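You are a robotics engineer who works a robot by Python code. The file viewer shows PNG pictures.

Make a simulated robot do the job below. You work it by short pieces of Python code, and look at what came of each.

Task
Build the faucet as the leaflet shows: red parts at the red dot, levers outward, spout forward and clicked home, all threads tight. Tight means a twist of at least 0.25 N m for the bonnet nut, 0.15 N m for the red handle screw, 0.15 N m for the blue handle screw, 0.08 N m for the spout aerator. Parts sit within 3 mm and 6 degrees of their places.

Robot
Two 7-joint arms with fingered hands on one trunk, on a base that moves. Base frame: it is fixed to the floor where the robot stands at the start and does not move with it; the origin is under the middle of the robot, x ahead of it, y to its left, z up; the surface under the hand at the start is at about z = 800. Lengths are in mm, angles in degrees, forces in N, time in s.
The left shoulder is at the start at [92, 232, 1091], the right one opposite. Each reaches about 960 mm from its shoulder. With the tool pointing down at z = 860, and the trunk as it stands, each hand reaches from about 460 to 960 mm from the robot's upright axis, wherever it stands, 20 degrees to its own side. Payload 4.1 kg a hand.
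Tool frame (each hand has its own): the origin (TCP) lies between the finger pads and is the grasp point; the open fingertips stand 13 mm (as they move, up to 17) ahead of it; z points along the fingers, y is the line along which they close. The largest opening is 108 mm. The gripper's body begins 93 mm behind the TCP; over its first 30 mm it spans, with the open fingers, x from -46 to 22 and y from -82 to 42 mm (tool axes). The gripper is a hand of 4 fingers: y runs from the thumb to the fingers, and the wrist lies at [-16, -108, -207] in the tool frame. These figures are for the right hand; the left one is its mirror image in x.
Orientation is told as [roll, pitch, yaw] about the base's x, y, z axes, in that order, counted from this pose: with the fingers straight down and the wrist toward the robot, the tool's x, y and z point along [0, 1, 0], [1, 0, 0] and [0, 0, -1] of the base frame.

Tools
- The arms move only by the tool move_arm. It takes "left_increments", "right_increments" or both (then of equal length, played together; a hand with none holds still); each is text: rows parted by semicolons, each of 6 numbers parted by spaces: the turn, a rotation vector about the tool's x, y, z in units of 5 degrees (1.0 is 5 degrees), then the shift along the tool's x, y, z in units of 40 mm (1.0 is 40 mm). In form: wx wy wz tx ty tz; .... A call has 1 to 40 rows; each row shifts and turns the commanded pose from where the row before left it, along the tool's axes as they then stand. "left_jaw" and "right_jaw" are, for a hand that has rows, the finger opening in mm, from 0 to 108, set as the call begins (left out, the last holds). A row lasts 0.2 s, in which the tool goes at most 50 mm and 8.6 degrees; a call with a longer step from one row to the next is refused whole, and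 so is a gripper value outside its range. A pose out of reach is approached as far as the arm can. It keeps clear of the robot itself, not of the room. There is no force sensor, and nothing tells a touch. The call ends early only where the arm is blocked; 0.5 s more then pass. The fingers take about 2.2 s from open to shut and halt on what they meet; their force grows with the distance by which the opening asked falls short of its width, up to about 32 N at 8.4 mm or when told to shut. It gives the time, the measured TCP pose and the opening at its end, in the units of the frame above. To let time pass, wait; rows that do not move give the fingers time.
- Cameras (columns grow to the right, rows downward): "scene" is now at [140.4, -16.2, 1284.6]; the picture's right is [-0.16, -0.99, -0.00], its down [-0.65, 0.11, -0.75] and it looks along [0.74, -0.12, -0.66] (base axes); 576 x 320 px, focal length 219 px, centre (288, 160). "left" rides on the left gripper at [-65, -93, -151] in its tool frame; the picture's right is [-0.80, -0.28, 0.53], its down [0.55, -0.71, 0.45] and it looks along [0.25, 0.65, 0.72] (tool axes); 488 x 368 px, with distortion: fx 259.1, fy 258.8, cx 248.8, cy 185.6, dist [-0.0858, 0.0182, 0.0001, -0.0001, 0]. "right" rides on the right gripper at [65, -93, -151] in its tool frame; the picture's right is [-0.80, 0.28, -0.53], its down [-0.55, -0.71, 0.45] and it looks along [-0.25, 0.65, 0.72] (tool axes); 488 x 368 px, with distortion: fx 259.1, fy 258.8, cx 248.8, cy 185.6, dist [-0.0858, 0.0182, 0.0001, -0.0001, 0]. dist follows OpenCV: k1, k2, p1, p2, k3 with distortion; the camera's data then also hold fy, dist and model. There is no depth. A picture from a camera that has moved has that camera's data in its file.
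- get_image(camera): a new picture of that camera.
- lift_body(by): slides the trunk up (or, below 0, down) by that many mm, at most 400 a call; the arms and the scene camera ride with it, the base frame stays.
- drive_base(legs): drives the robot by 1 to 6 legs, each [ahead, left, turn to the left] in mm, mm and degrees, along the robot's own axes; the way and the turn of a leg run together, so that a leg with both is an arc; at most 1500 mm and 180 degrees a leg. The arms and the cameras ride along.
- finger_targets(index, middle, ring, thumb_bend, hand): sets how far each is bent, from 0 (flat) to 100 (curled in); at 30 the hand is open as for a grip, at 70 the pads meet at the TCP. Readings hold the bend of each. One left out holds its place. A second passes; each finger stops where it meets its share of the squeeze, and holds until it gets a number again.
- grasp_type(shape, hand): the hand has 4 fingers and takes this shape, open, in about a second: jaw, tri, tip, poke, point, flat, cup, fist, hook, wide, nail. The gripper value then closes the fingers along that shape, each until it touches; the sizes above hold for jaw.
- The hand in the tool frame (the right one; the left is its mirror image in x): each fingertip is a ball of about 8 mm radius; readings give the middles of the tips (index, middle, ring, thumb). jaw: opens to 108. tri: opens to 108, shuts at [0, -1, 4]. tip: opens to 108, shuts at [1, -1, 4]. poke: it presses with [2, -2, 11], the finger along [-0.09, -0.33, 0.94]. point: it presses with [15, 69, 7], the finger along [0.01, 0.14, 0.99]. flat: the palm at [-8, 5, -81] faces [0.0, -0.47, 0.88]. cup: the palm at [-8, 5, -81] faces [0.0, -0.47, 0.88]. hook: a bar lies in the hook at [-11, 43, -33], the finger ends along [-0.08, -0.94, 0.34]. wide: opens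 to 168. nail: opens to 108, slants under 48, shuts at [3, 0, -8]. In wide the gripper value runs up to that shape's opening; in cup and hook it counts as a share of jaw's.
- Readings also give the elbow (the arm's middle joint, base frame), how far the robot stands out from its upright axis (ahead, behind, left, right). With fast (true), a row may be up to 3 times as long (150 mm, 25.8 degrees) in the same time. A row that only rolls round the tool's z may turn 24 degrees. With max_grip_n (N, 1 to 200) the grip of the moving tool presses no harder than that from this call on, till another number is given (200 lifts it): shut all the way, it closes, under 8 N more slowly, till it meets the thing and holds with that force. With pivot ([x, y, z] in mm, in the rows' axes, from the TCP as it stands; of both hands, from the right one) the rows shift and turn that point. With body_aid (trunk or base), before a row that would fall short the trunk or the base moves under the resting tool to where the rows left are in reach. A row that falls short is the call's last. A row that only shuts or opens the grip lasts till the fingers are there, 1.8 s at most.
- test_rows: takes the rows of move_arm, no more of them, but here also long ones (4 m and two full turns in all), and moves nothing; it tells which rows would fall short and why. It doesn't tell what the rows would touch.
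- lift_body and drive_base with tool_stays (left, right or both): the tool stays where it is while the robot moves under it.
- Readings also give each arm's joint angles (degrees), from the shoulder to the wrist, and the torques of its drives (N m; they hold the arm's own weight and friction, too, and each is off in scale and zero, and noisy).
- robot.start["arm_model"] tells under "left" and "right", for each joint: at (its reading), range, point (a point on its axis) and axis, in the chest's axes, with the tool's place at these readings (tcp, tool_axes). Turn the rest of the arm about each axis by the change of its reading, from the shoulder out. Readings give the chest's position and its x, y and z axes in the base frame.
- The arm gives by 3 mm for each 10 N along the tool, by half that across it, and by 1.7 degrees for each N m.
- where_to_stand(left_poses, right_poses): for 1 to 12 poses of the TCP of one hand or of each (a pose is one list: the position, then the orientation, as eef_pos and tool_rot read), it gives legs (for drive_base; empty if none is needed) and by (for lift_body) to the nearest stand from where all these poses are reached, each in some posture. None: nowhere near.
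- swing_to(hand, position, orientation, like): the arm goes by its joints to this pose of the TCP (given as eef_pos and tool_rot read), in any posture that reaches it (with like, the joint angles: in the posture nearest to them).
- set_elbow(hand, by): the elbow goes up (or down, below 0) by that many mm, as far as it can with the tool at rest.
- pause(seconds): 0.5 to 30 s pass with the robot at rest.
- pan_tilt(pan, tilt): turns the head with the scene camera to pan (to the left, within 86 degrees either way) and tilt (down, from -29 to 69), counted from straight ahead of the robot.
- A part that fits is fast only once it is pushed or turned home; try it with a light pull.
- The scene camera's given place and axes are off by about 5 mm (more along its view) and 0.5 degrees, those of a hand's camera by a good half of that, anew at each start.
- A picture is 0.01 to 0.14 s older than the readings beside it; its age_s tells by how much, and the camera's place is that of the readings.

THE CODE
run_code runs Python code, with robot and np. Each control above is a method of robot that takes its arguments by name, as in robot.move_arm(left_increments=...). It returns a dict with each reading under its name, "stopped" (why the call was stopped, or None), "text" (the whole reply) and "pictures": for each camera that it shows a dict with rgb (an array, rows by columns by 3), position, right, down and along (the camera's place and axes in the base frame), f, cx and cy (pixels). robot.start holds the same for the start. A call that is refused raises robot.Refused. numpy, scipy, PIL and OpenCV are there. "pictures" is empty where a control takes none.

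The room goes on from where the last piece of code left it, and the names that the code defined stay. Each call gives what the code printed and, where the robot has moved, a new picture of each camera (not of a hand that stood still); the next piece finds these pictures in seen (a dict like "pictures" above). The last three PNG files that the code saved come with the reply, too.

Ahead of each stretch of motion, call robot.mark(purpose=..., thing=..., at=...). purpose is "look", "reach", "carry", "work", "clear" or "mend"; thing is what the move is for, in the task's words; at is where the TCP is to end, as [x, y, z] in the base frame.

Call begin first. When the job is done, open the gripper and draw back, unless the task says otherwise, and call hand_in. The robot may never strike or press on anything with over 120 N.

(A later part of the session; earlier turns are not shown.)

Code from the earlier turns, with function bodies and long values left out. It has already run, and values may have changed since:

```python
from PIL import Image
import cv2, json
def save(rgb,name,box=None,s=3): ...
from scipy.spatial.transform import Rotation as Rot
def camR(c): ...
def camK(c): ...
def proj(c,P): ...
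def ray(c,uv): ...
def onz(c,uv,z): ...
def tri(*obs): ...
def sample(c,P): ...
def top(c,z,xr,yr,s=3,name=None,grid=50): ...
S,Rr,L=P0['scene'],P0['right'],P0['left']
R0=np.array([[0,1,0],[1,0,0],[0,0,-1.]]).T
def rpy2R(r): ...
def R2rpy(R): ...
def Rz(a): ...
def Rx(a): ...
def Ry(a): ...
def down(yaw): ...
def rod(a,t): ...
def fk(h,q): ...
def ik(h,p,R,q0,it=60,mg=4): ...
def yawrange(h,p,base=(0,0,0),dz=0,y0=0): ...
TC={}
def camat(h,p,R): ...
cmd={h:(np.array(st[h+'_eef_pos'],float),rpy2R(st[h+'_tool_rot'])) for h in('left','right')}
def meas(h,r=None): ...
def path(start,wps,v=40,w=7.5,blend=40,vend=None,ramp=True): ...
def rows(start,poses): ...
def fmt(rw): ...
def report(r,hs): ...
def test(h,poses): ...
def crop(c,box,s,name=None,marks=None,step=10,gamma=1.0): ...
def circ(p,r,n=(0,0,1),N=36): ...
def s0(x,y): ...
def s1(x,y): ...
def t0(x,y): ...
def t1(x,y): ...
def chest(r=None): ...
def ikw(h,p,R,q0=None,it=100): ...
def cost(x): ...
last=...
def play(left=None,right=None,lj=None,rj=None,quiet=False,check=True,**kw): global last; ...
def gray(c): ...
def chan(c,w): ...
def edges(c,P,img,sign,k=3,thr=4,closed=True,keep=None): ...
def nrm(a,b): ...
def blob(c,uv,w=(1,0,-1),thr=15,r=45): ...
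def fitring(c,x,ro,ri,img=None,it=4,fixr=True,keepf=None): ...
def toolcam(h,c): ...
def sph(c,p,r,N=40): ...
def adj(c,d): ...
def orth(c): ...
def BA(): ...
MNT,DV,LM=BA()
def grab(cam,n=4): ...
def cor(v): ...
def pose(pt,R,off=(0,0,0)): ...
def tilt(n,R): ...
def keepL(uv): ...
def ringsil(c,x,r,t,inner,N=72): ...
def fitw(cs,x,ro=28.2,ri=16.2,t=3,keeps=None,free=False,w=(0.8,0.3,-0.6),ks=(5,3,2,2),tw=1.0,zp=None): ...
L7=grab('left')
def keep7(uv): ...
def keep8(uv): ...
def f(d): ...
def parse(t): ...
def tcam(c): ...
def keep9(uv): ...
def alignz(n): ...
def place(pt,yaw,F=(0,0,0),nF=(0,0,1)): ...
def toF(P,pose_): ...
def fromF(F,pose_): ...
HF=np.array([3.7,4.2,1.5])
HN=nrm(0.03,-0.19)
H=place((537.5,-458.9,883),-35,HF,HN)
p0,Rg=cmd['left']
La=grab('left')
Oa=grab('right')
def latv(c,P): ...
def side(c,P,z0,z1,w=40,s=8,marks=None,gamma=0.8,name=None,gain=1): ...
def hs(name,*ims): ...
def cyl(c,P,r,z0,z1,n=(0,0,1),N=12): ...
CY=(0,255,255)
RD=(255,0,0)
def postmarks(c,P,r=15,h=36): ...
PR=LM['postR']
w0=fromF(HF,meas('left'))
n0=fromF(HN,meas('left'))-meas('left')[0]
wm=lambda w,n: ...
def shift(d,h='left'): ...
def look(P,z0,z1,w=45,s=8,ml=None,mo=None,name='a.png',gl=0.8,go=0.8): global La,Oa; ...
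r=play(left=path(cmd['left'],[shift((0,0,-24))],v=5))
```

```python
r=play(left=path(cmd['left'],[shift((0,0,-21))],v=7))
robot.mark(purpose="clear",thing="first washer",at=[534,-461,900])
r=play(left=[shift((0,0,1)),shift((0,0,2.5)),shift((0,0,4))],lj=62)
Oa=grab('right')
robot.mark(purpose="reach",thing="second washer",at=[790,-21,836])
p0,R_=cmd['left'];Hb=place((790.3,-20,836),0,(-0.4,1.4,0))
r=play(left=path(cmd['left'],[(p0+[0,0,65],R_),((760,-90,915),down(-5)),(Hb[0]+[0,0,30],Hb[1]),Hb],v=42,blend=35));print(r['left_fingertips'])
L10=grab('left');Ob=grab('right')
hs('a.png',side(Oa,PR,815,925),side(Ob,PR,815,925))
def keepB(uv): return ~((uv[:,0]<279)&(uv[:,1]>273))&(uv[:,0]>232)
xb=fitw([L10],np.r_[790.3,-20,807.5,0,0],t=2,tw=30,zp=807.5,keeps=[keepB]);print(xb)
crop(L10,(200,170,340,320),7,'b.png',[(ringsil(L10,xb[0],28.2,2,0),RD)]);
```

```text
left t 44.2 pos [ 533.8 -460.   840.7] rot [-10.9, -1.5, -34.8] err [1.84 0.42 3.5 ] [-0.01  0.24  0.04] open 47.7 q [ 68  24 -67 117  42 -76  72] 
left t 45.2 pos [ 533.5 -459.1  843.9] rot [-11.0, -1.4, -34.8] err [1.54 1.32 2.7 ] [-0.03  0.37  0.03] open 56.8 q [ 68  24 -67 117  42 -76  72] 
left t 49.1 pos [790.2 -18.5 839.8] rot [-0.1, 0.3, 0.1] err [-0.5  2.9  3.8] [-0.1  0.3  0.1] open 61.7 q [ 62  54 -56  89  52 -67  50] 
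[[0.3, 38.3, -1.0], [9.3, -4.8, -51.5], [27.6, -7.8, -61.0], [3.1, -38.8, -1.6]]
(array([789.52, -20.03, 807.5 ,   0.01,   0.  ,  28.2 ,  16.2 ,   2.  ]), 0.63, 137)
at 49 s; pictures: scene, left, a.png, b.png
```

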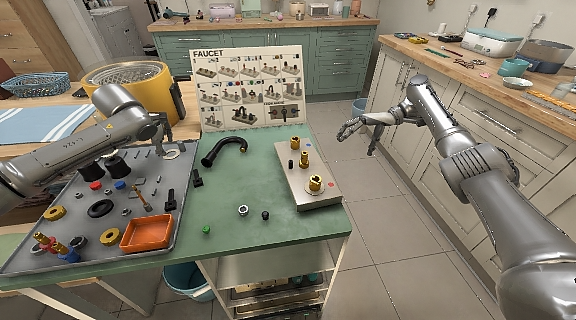

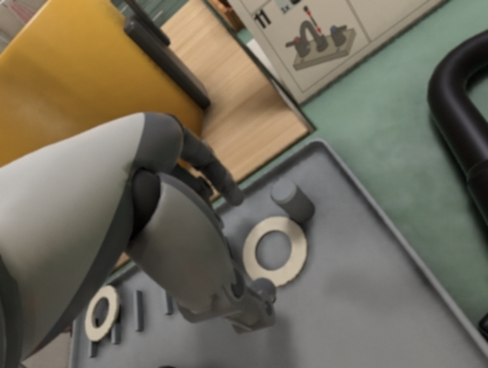

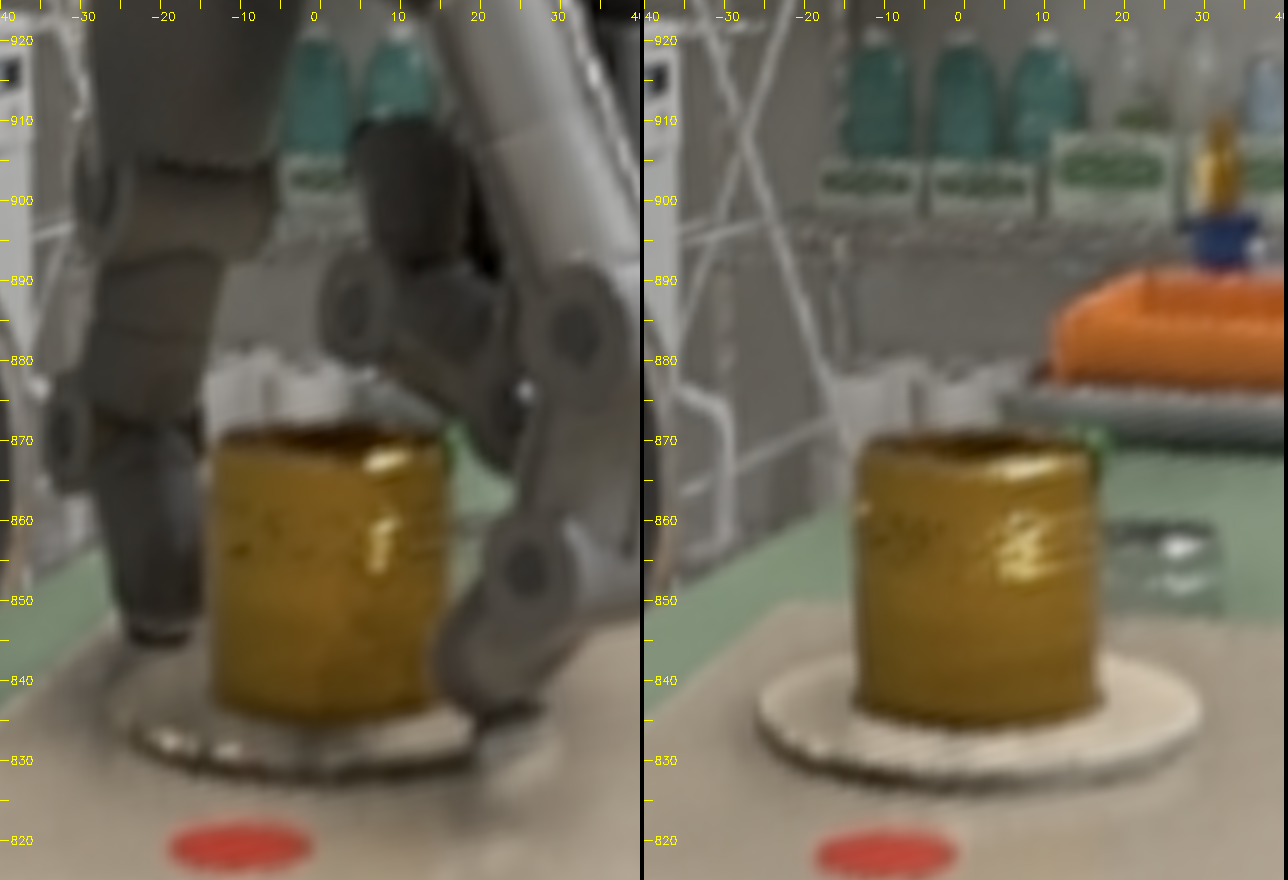

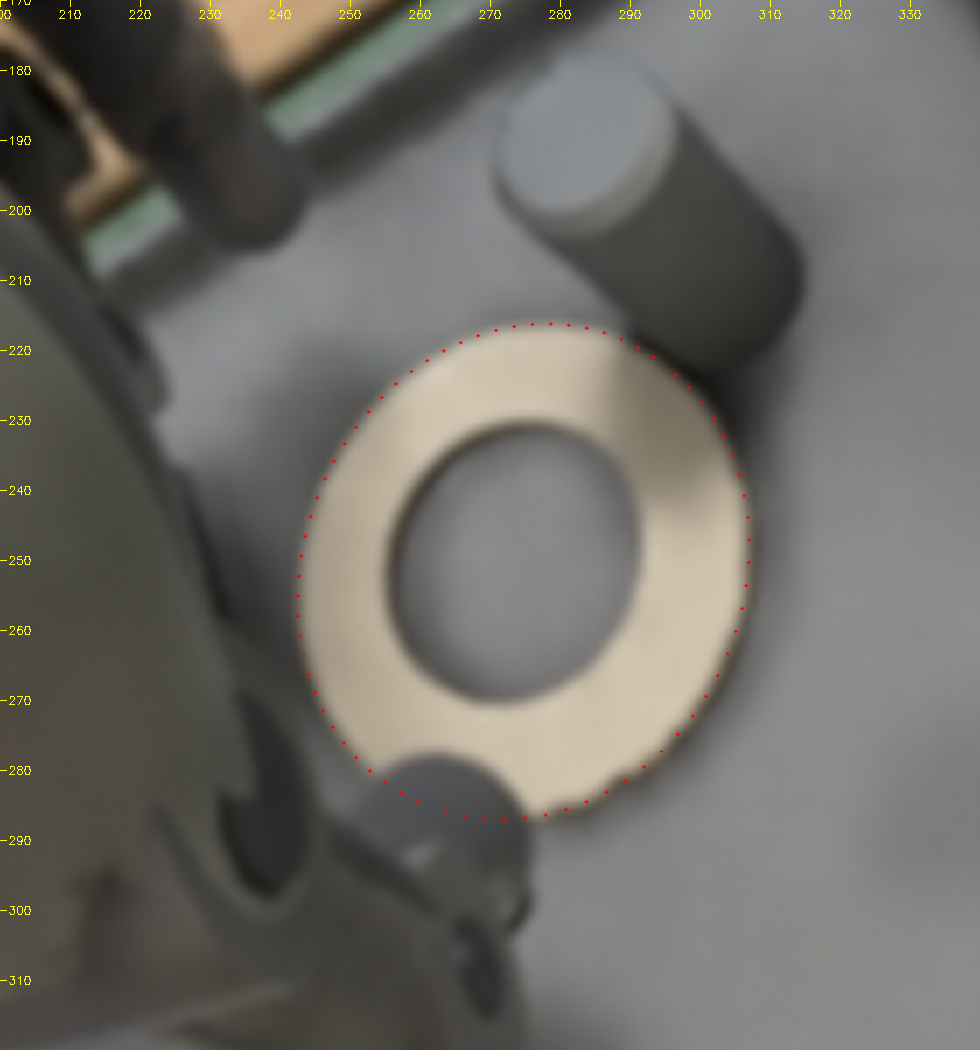

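```python
def ctcp(c):
    h=c['cam'];R=Rot.from_matrix(np.array([c['raw'][k] for k in('right','down','along')]).T@TC[h][1].T).as_matrix();return c['raw']['position']-R@TC[h][0],R
def tipmid(r=None,i=0):
    t=np.array((r or last)['left_fingertips']);return R0@((t[i]+t[3])/2)
print(ctcp(L10)[0],meas('left')[0],cmd['left'][0],tipmid())
d=xb[0][:3]-fromF(tipmid(),ctcp(L10));print(d)
G=cmd['left'][0]+d;G[2]=807;Rg=cmd['left'][1]
robot.mark(purpose="reach",thing="second washer",at=G.tolist())
r=play(left=path(cmd['left'],[(G+[0,0,12],Rg),(G,Rg)],v=9,blend=6));print(r['left_fingertips'],r['left_joint torques'])
L11=grab('left');print(ctcp(L11)[0])
crop(L11,(200,170,340,320),7,'b.png');
```

```text
[790.26 -19.14 837.77] [790.2 -18.5 839.8] [790.7 -21.4 836. ] [-0.25  1.7   1.3 ]
[ -0.5   -2.59 -31.57]
left t 50.4 pos [790.6 -23.1 813.8] rot [-0.1, 0.0, 0.0] err [0.4  0.89 6.8 ] [-0.1  0.   0. ] open 61.8 q [ 60  53 -58  88  49 -65  52] 
[[0.3, 38.3, -1.0], [9.3, -4.8, -51.5], [27.6, -7.8, -61.0], [3.1, -38.8, -1.6]] [24.28, 6.69, 7.77, 0.93, -0.33, 0.09, -0.13]
[791.61 -23.7  812.5 ]
at 50 s; pictures: scene, left, b.png
```

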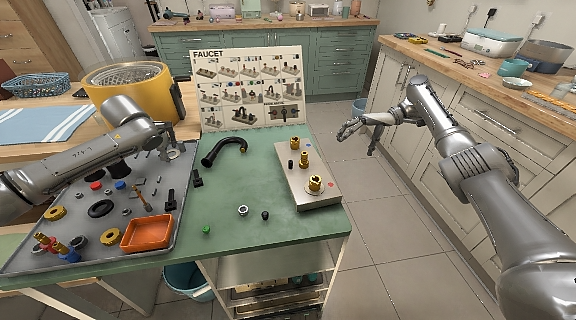

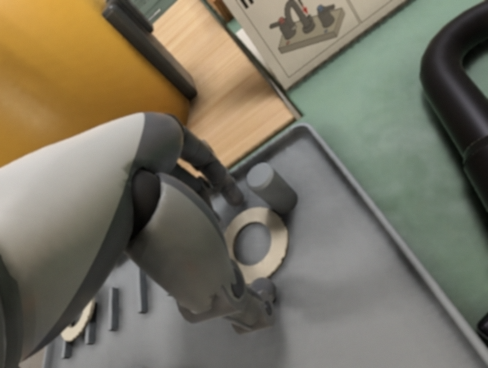

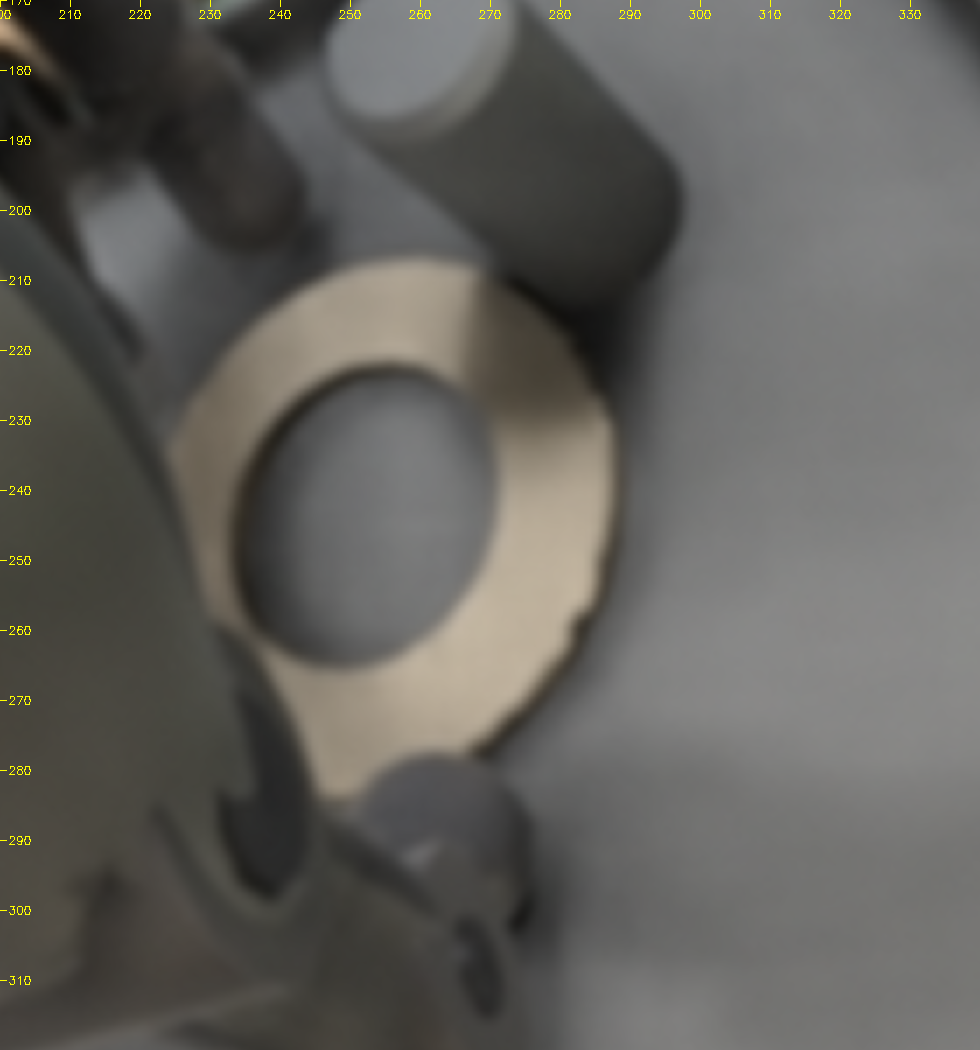

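```python
r=play(left=[shift((0,0,-z)) for z in(0.5,1.5,2.5,3.5,4,4,4)],lj=42,max_grip_n=6);print(r['left_fingertips'],r['left_joint torques'])
L12=grab('left')
if r['left_opening']>44:
    robot.mark(purpose="carry",thing="second washer",at=[790,-20,850])
    r=play(left=path(cmd['left'],[shift((0,1.5,22))],v=7));print(r['left_fingertips'],r['left_joint torques'])
L13=grab('left')
hs('a.png',crop(L12,(205,180,305,300),7),crop(L13,(205,180,305,300),7))
```

```text
left t 52.3 pos [791.1 -22.1 807.8] rot [-0.1, 0.5, 0.1] err [0.9  1.89 4.8 ] [-0.1  0.5  0.1] open 47.8 q [ 60  52 -58  88  50 -65  51] 
[[-1.1, 29.3, -8.1], [8.7, -2.9, -60.2], [26.8, -6.0, -67.4], [2.8, -31.6, -7.6]] [26.18, 6.95, 7.81, 1.0, -0.62, 0.08, -0.14]
left t 54.1 pos [792.3 -19.7 826.3] rot [-0.1, 0.4, 0.1] err [2.1  2.79 1.3 ] [-0.1  0.4  0.1] open 45.7 q [ 62  53 -57  89  51 -66  51] 
[[-1.1, 27.7, -8.8], [9.1, -2.2, -63.0], [27.1, -5.1, -69.3], [1.6, -33.1, -7.0]] [31.32, 7.64, 11.18, 1.85, -1.64, 0.46, -0.03]
at 54 s; pictures: scene, left, a.png
```

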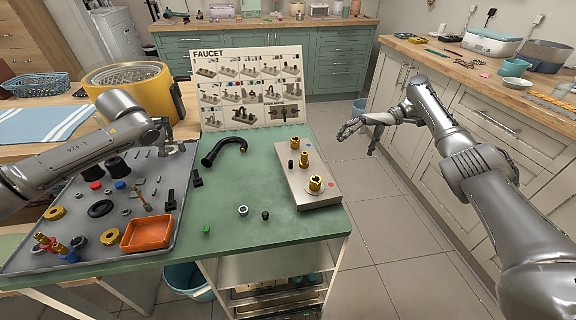

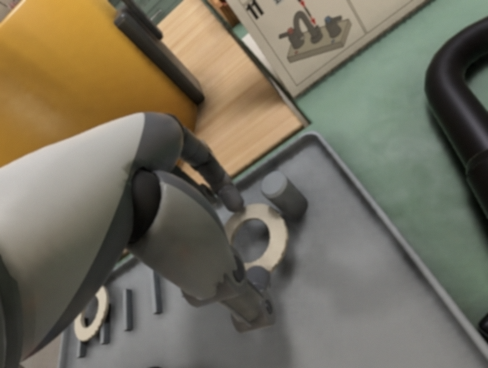

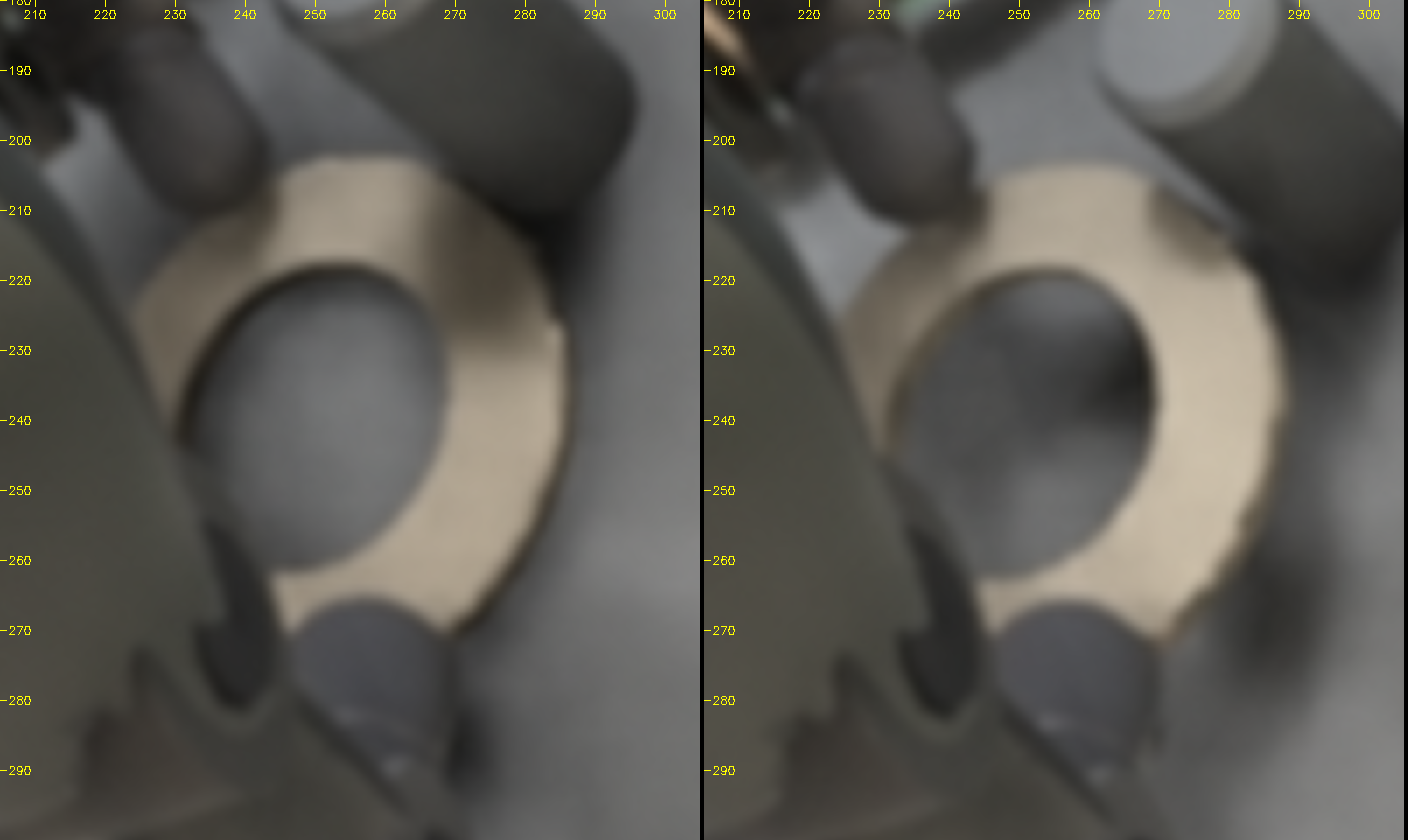

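```python
T=tcam(L13)
h=fitw([T],np.r_[onz(T,(251,240),2.5),0,0],ro=27.9,ri=16.1,t=2.3,keeps=[keep9],tw=10,zp=2.5,w=(1,0.2,-1.0));print(h)
HF=h[0][:3];HN=nrm(0,0);PB=LM['postB']
H=place((PB[0],PB[1],880),-35,HF,HN)
robot.mark(purpose="carry",thing="second washer",at=H[0].tolist())
p0,Rg=cmd['left']
r=play(left=path(cmd['left'],[(p0+[0,3,75],Rg),(H[0]+[5,40,32],H[1]),H],v=40,blend=35));print(r['left_fingertips'])
look(PB,825,935,ml=lambda c:postmarks(c,PB)+[(circ(LM['bd'],7.5),CY)])
```

```text
(array([-1.98,  0.69,  2.5 ,  0.01, -0.  , 27.9 , 16.1 ,  2.3 ]), 0.56, 85)
left t 57.4 pos [ 733.1 -439.5  878.2] rot [-0.4, 0.0, -34.8] err [5.39 1.84 0.7 ] [-0.33  0.23  0.2 ] open 45.6 q [ 80  19 -64  79  56 -68  43] 
[[-1.1, 27.7, -8.8], [9.1, -2.2, -63.0], [27.1, -5.1, -69.3], [1.6, -33.1, -7.0]]
lat L [-0.01 -1.  ] lat O [ 0.97 -0.22]
at 57 s; pictures: scene, left, a.png
```

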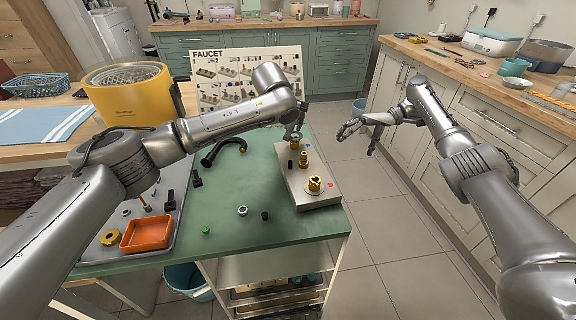

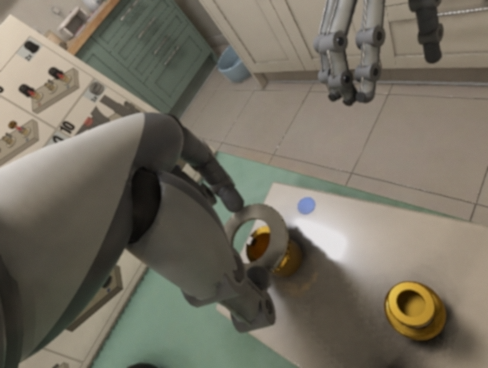

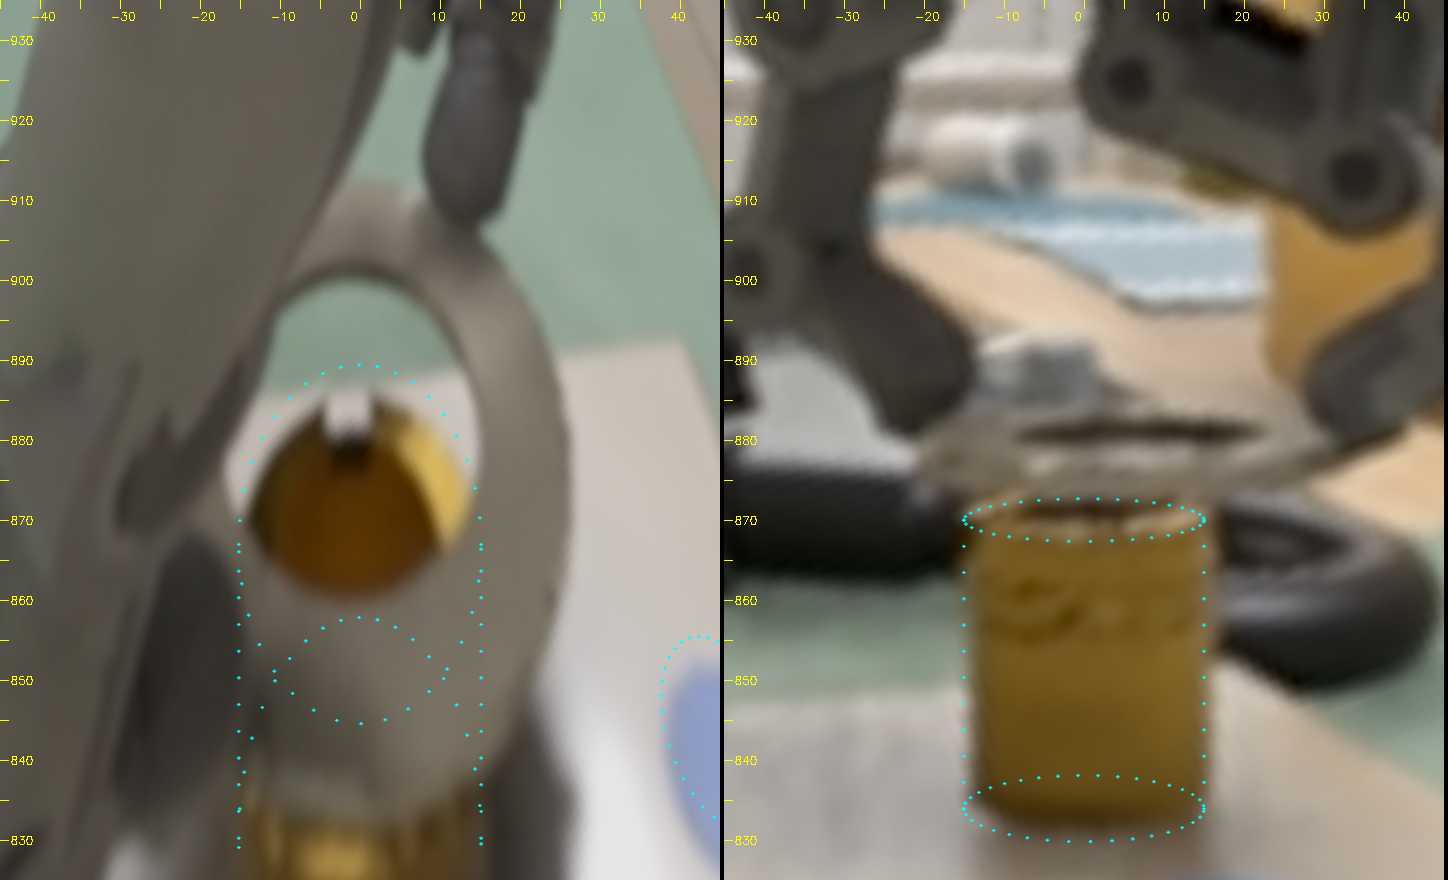

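```python
def fix(uL,uO,P):
    """xy shift that cancels lateral offsets (part minus target) seen by left cam and observer"""
    return np.r_[np.linalg.solve(np.array([latv(La,P)[0][:2],latv(Oa,P)[0][:2]]),[-uL,-uO]),0]
d=fix(-0.3,5.9,PB);print(d)
r=play(left=path(cmd['left'],[shift(d+[0,0,-3])],v=4))
look(PB,825,935)
```

```text
[-6.11 -0.25  0.  ]
left t 58.5 pos [ 724.2 -440.3  876.7] rot [-0.4, -0.1, -34.8] err [2.6 1.3 2.2] [-0.39  0.15  0.2 ] open 45.6 q [ 80  19 -64  82  54 -68  44] 
lat L [ 0. -1.] lat O [ 0.97 -0.23]
at 59 s; pictures: scene, left, a.png
```

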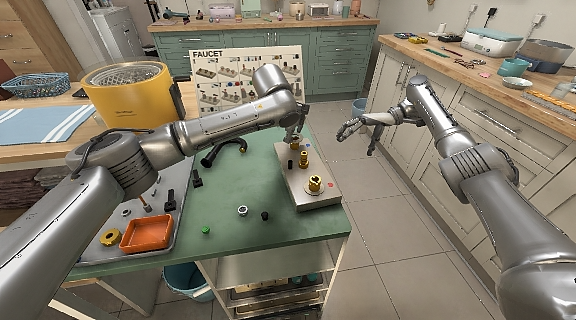

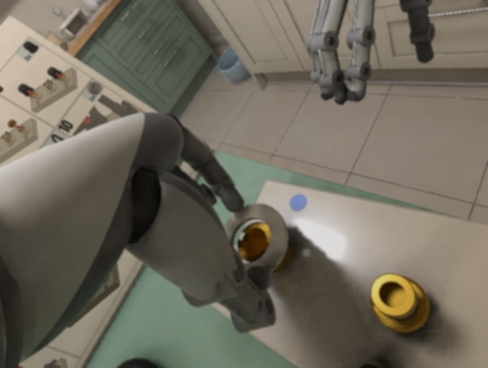

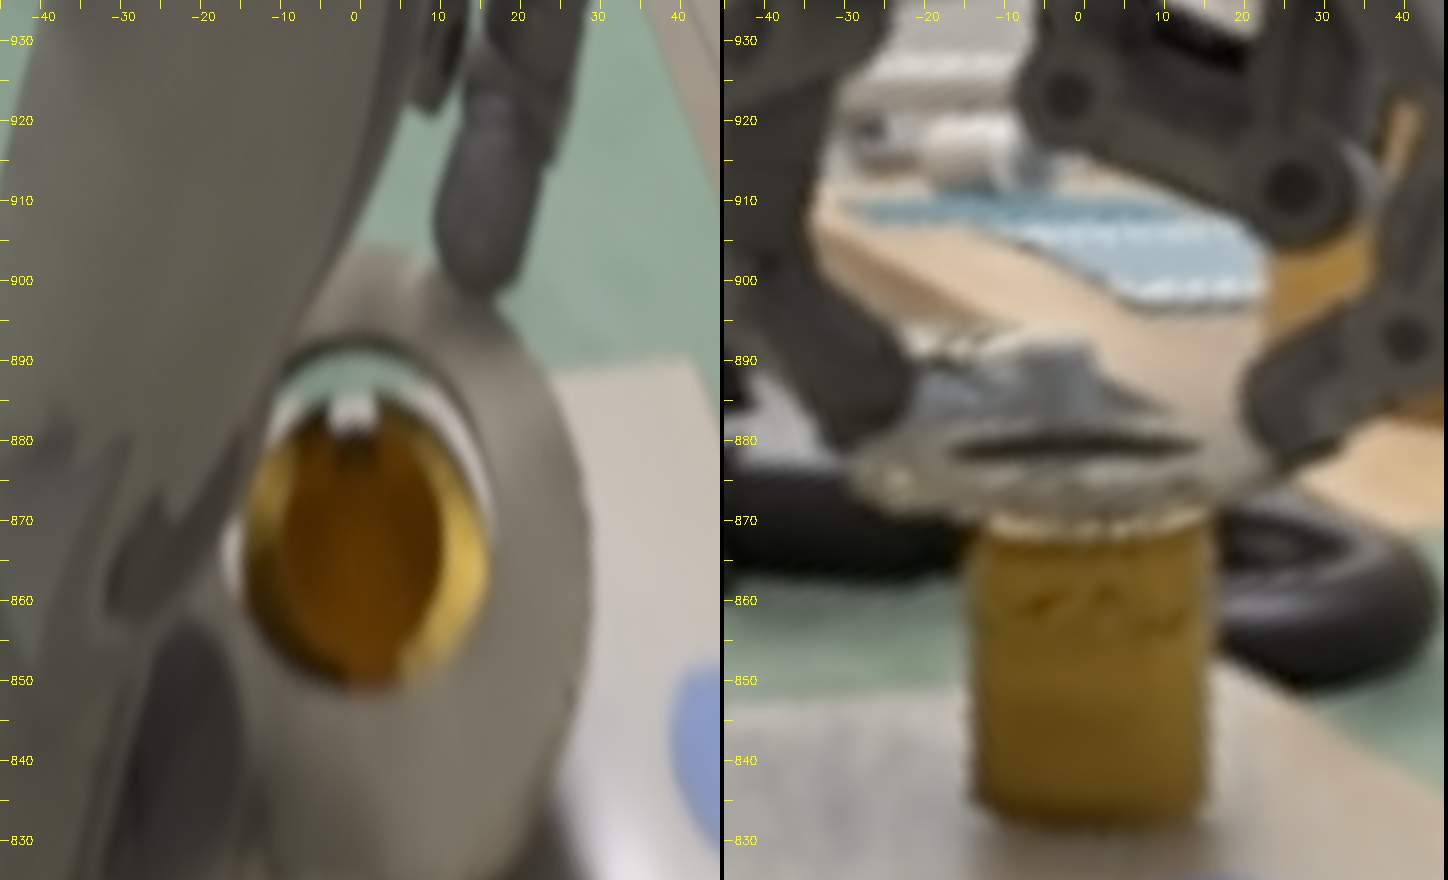

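```python
d=fix(-0.6,-2.2,PB);print(d)
r=play(left=[shift(d*0.5),shift(d+[0,0,-1]),shift(d+[0,0,-3]),shift(d+[0,0,-6]),shift(d+[0,0,-9]),shift(d+[0,0,-12]),shift(d+[0,0,-14])]);print(r['left_fingertips'])
look(PB,825,935)
```

```text
[ 2.12 -0.59  0.  ]
left t 60.3 pos [ 725.4 -441.4  862.1] rot [-0.4, 0.0, -34.8] err [1.68 0.79 1.6 ] [-0.33  0.23  0.2 ] open 45.6 q [ 79  18 -65  81  54 -67  44] 
[[-1.1, 27.7, -8.8], [9.1, -2.2, -63.0], [27.1, -5.1, -69.3], [1.6, -33.1, -7.0]]
lat L [ 0. -1.] lat O [ 0.97 -0.23]
at 60 s; pictures: scene, left, a.png
```

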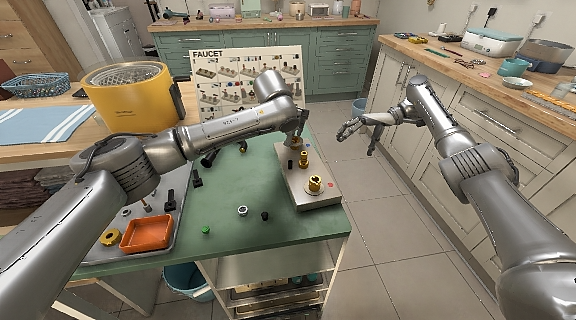

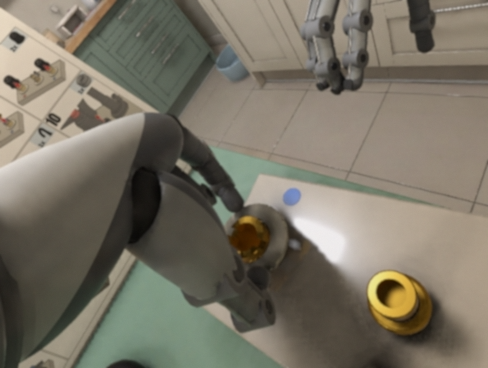

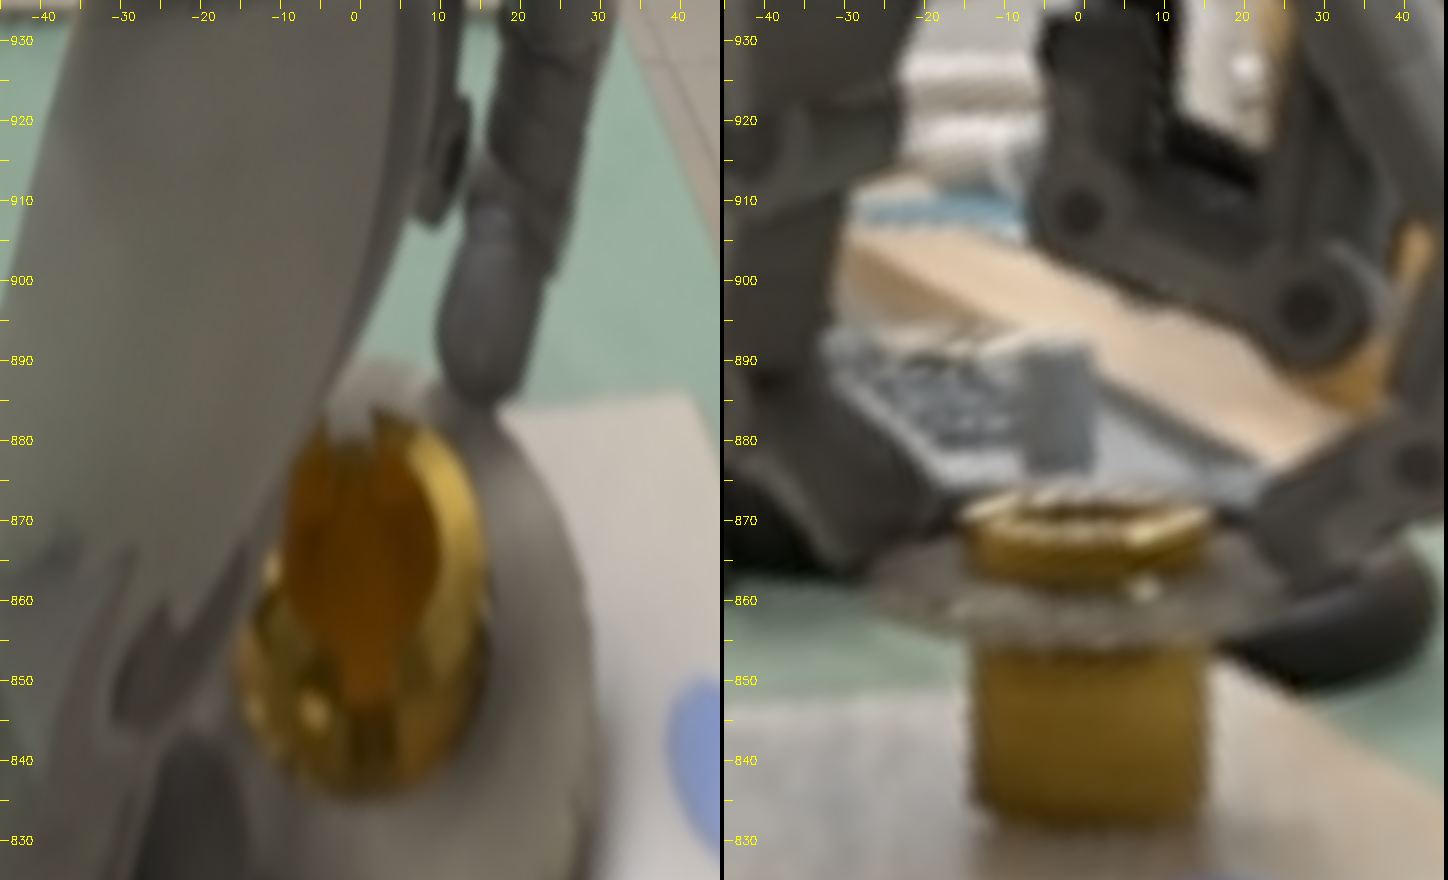

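```python
r=play(left=path(cmd['left'],[shift((0,0,-18))],v=7))
robot.mark(purpose="clear",thing="second washer",at=[726,-441,848])
r=play(left=[shift((0,0,1)),shift((0,0,2.5)),shift((0,0,4))],lj=62)
x0=np.r_[LM['wC'],-0.15,0]
for c in (L10,L11): print(fitw([c],np.r_[onz(c,(102,313),815) if c is L10 else x0[:3],-0.15,0],ro=27.9,t=2.3,tw=3,keeps=[None if c is L10 else (lambda uv:uv[:,1]>0.9*uv[:,0]+225)]))
hs('a.png',crop(L10,(55,265,185,368),7),top(L10,812,(760,880),(130,260),6,grid=10))
hs('b.png',crop(L13,(55,265,185,368),7),top(S,812,(760,880),(130,260),6,grid=10))
```

```text
left t 61.5 pos [ 726.5 -440.8  843.9] rot [-0.4, 0.0, -34.8] err [2.78 1.39 1.4 ] [-0.33  0.23  0.2 ] open 45.6 q [ 77  18 -66  80  52 -66  44] 
left t 62.6 pos [ 726.6 -440.4  848.4] rot [-0.4, -0.1, -34.8] err [2.88 1.79 1.9 ] [-0.39  0.15  0.2 ] open 59.1 q [ 78  18 -65  80  52 -66  44] 
(array([823.57, 190.33, 815.98,  -0.01,  -0.  ,  27.9 ,  16.2 ,   2.3 ]), 0.51, 144)
(array([830.8 , 204.34, 810.61,  -0.13,  -0.06,  27.9 ,  16.2 ,   2.3 ]), 0.69, 72)
at 63 s; pictures: scene, left, a.png, b.png
```

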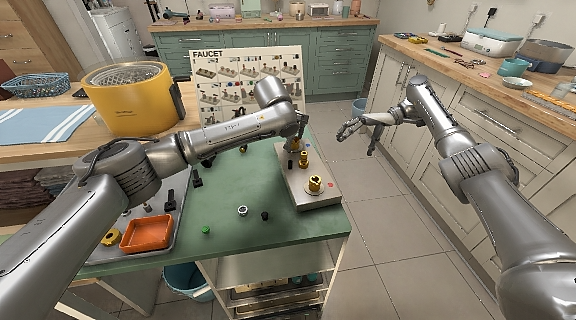

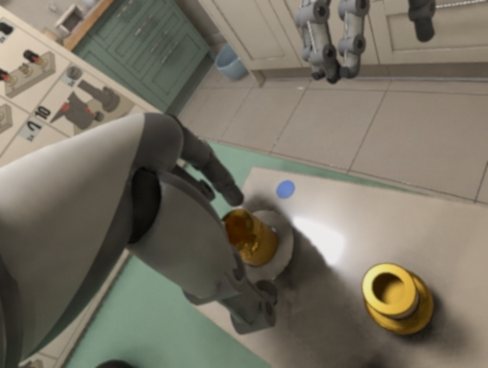

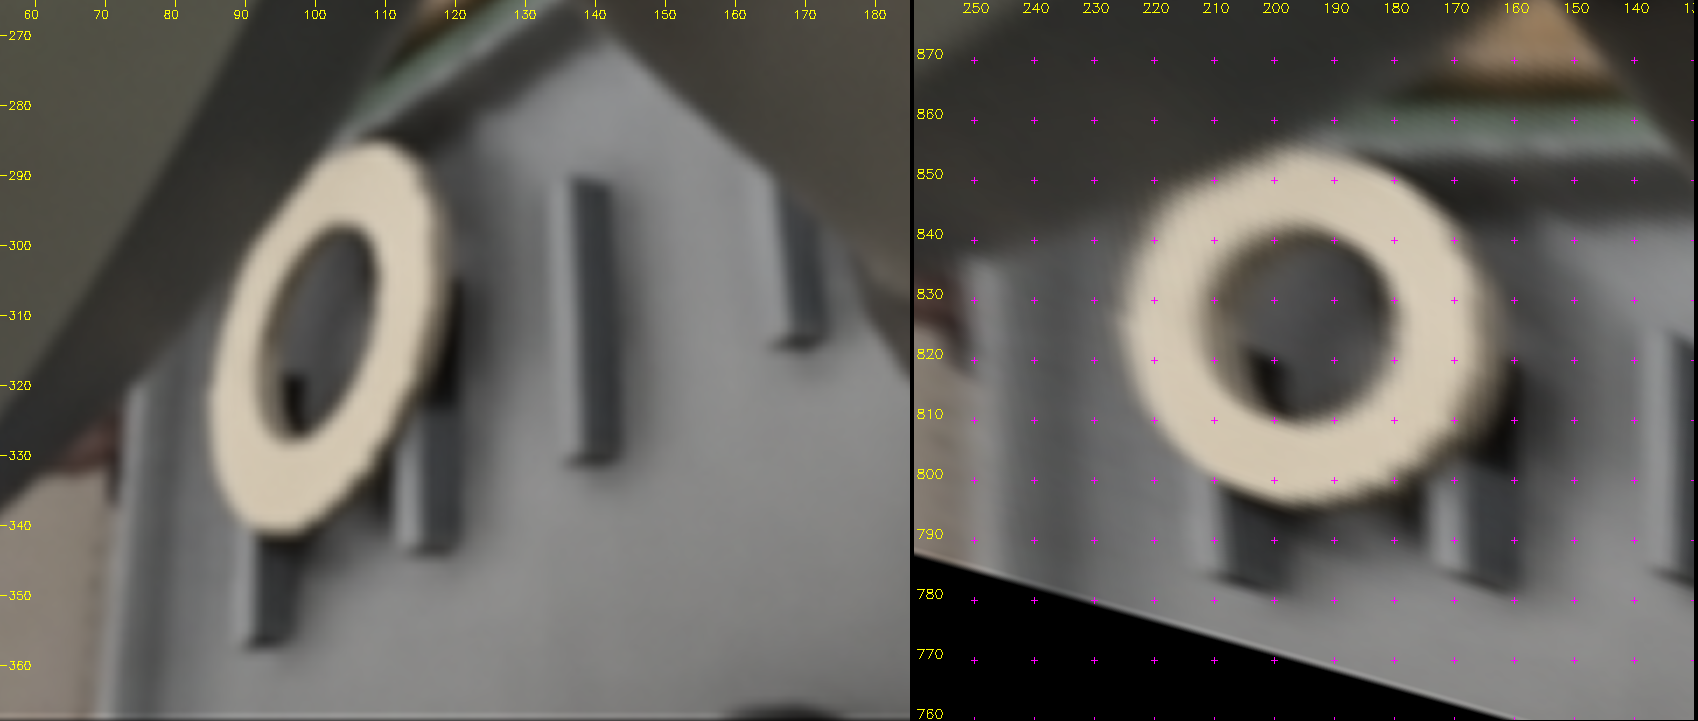

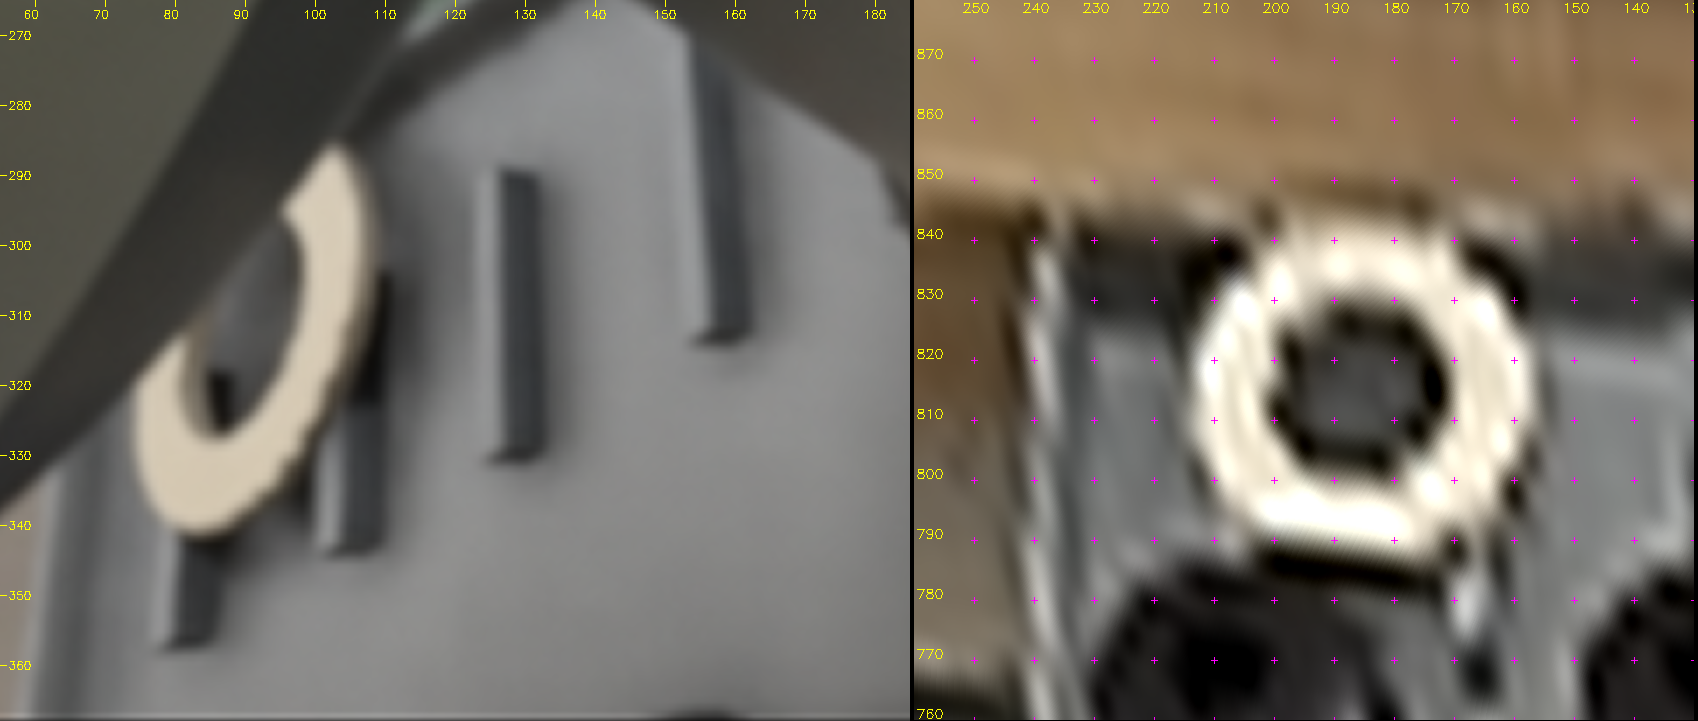

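```python
for uv in [(160,97),(185,102),(220,95),(255,75),(282,40),(293,5)]: print(onz(L7,uv,808),end=' ')
print(tri((L7,(385.5,47.5)),(L10,(312,129))))
top(L7,808,(840,1100),(-120,260),3,'a.png',grid=20)
Hc=place((823.5,189.5,846),70,(-0.4,1.6,0))
p0,R_=cmd['left'];pl=path(cmd['left'],[(p0+[0,0,68],R_),((790,0,925),down(20)),(Hc[0]+[0,-10,60],Hc[1]),Hc],v=44,blend=35)
test('left',pl+path(Hc,[(Hc[0]-[0,0,36],Hc[1])]));
```

```text
[989.03 261.13 808.  ] [933.76 181.02 808.  ] [909.02 106.64 808.  ] [916.68  50.39 808.  ] [966.13  11.73 808.  ] [1044.57   -6.04  808.  ] (array([ 885.25, -100.71,  794.73]), [1.11, 1.04])
every row is in reach
left fingertips at the last pose, as now bent (base frame): [[837.0, 227.0, 811.0], [814.0, 189.0, 864.0], [797.0, 193.0, 872.0], [807.0, 154.0, 811.0]]
at 63 s; pictures: scene, a.png
```

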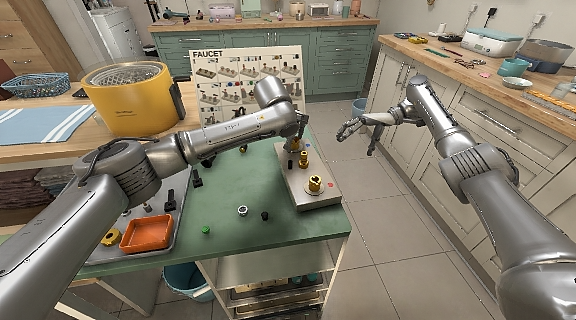

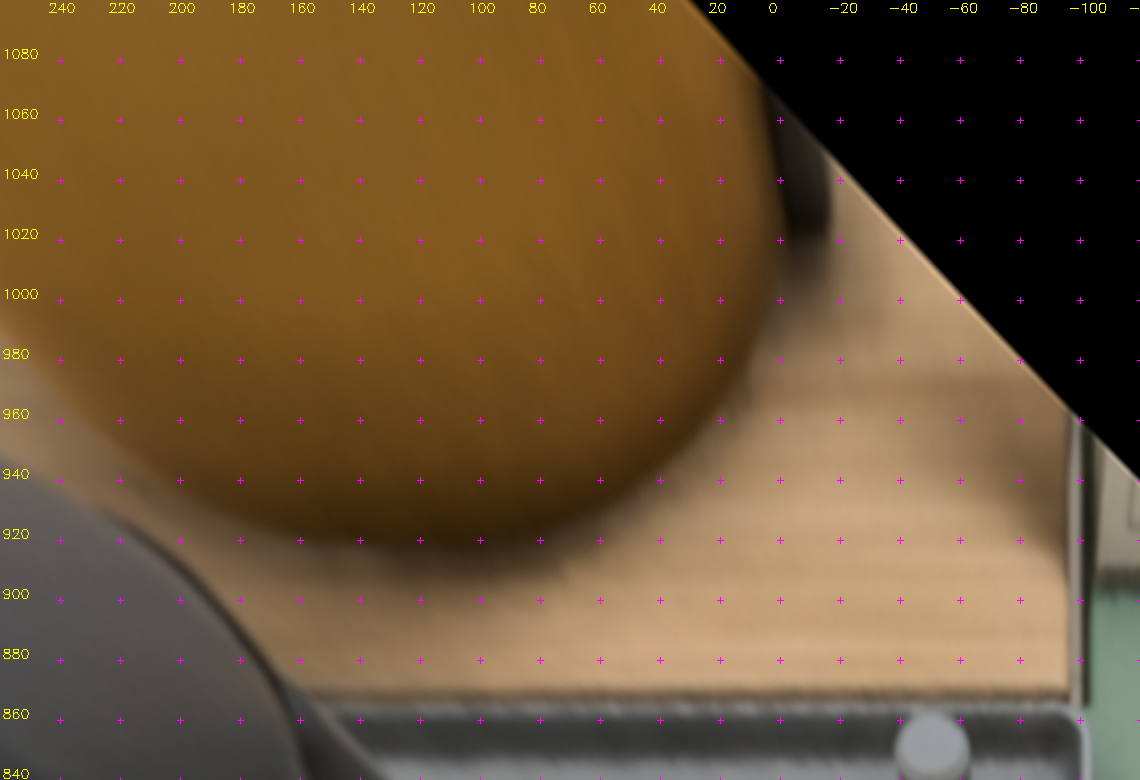

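```python
Hc=place((823.5,189.5,846),66,(-0.4,1.6,0))
p0,R_=cmd['left'];pl=path(cmd['left'],[(p0+[0,0,68],R_),((780,0,925),down(20)),(Hc[0]+[-5,-10,60],Hc[1]),Hc],v=44,blend=35)
robot.mark(purpose="reach",thing="third washer",at=Hc[0].tolist())
r=play(left=pl,lj=61);print(r['left_fingertips'])
L10c=grab('left');Ob=grab('right')
xb=fitw([L10c],np.r_[823.5,189.5,816,0,0],ro=27.9,t=2.3,tw=30,zp=816,keeps=[keepB]);print(xb)
hs('a.png',crop(L10c,(200,170,340,320),6,None,[(ringsil(L10c,xb[0],27.9,2,0),RD)]),side(Ob,PB,815,925))
```

```text
left t 68.0 pos [825.7 190.1 846.3] rot [0.1, 0.2, 66.1] err [0.58 0.89 0.3 ] [-0.14  0.17  0.1 ] open 61.3 q [ 69  46 -59  52  43 -85  86] 
[[-0.6, 38.0, -1.6], [9.4, -4.3, -51.2], [26.4, -6.9, -60.1], [2.8, -39.4, -4.0]]
(array([822.64, 186.75, 816.  ,  -0.01,  -0.02,  27.9 ,  16.2 ,   2.3 ]), 0.45, 126)
at 68 s; pictures: scene, left, a.png
```

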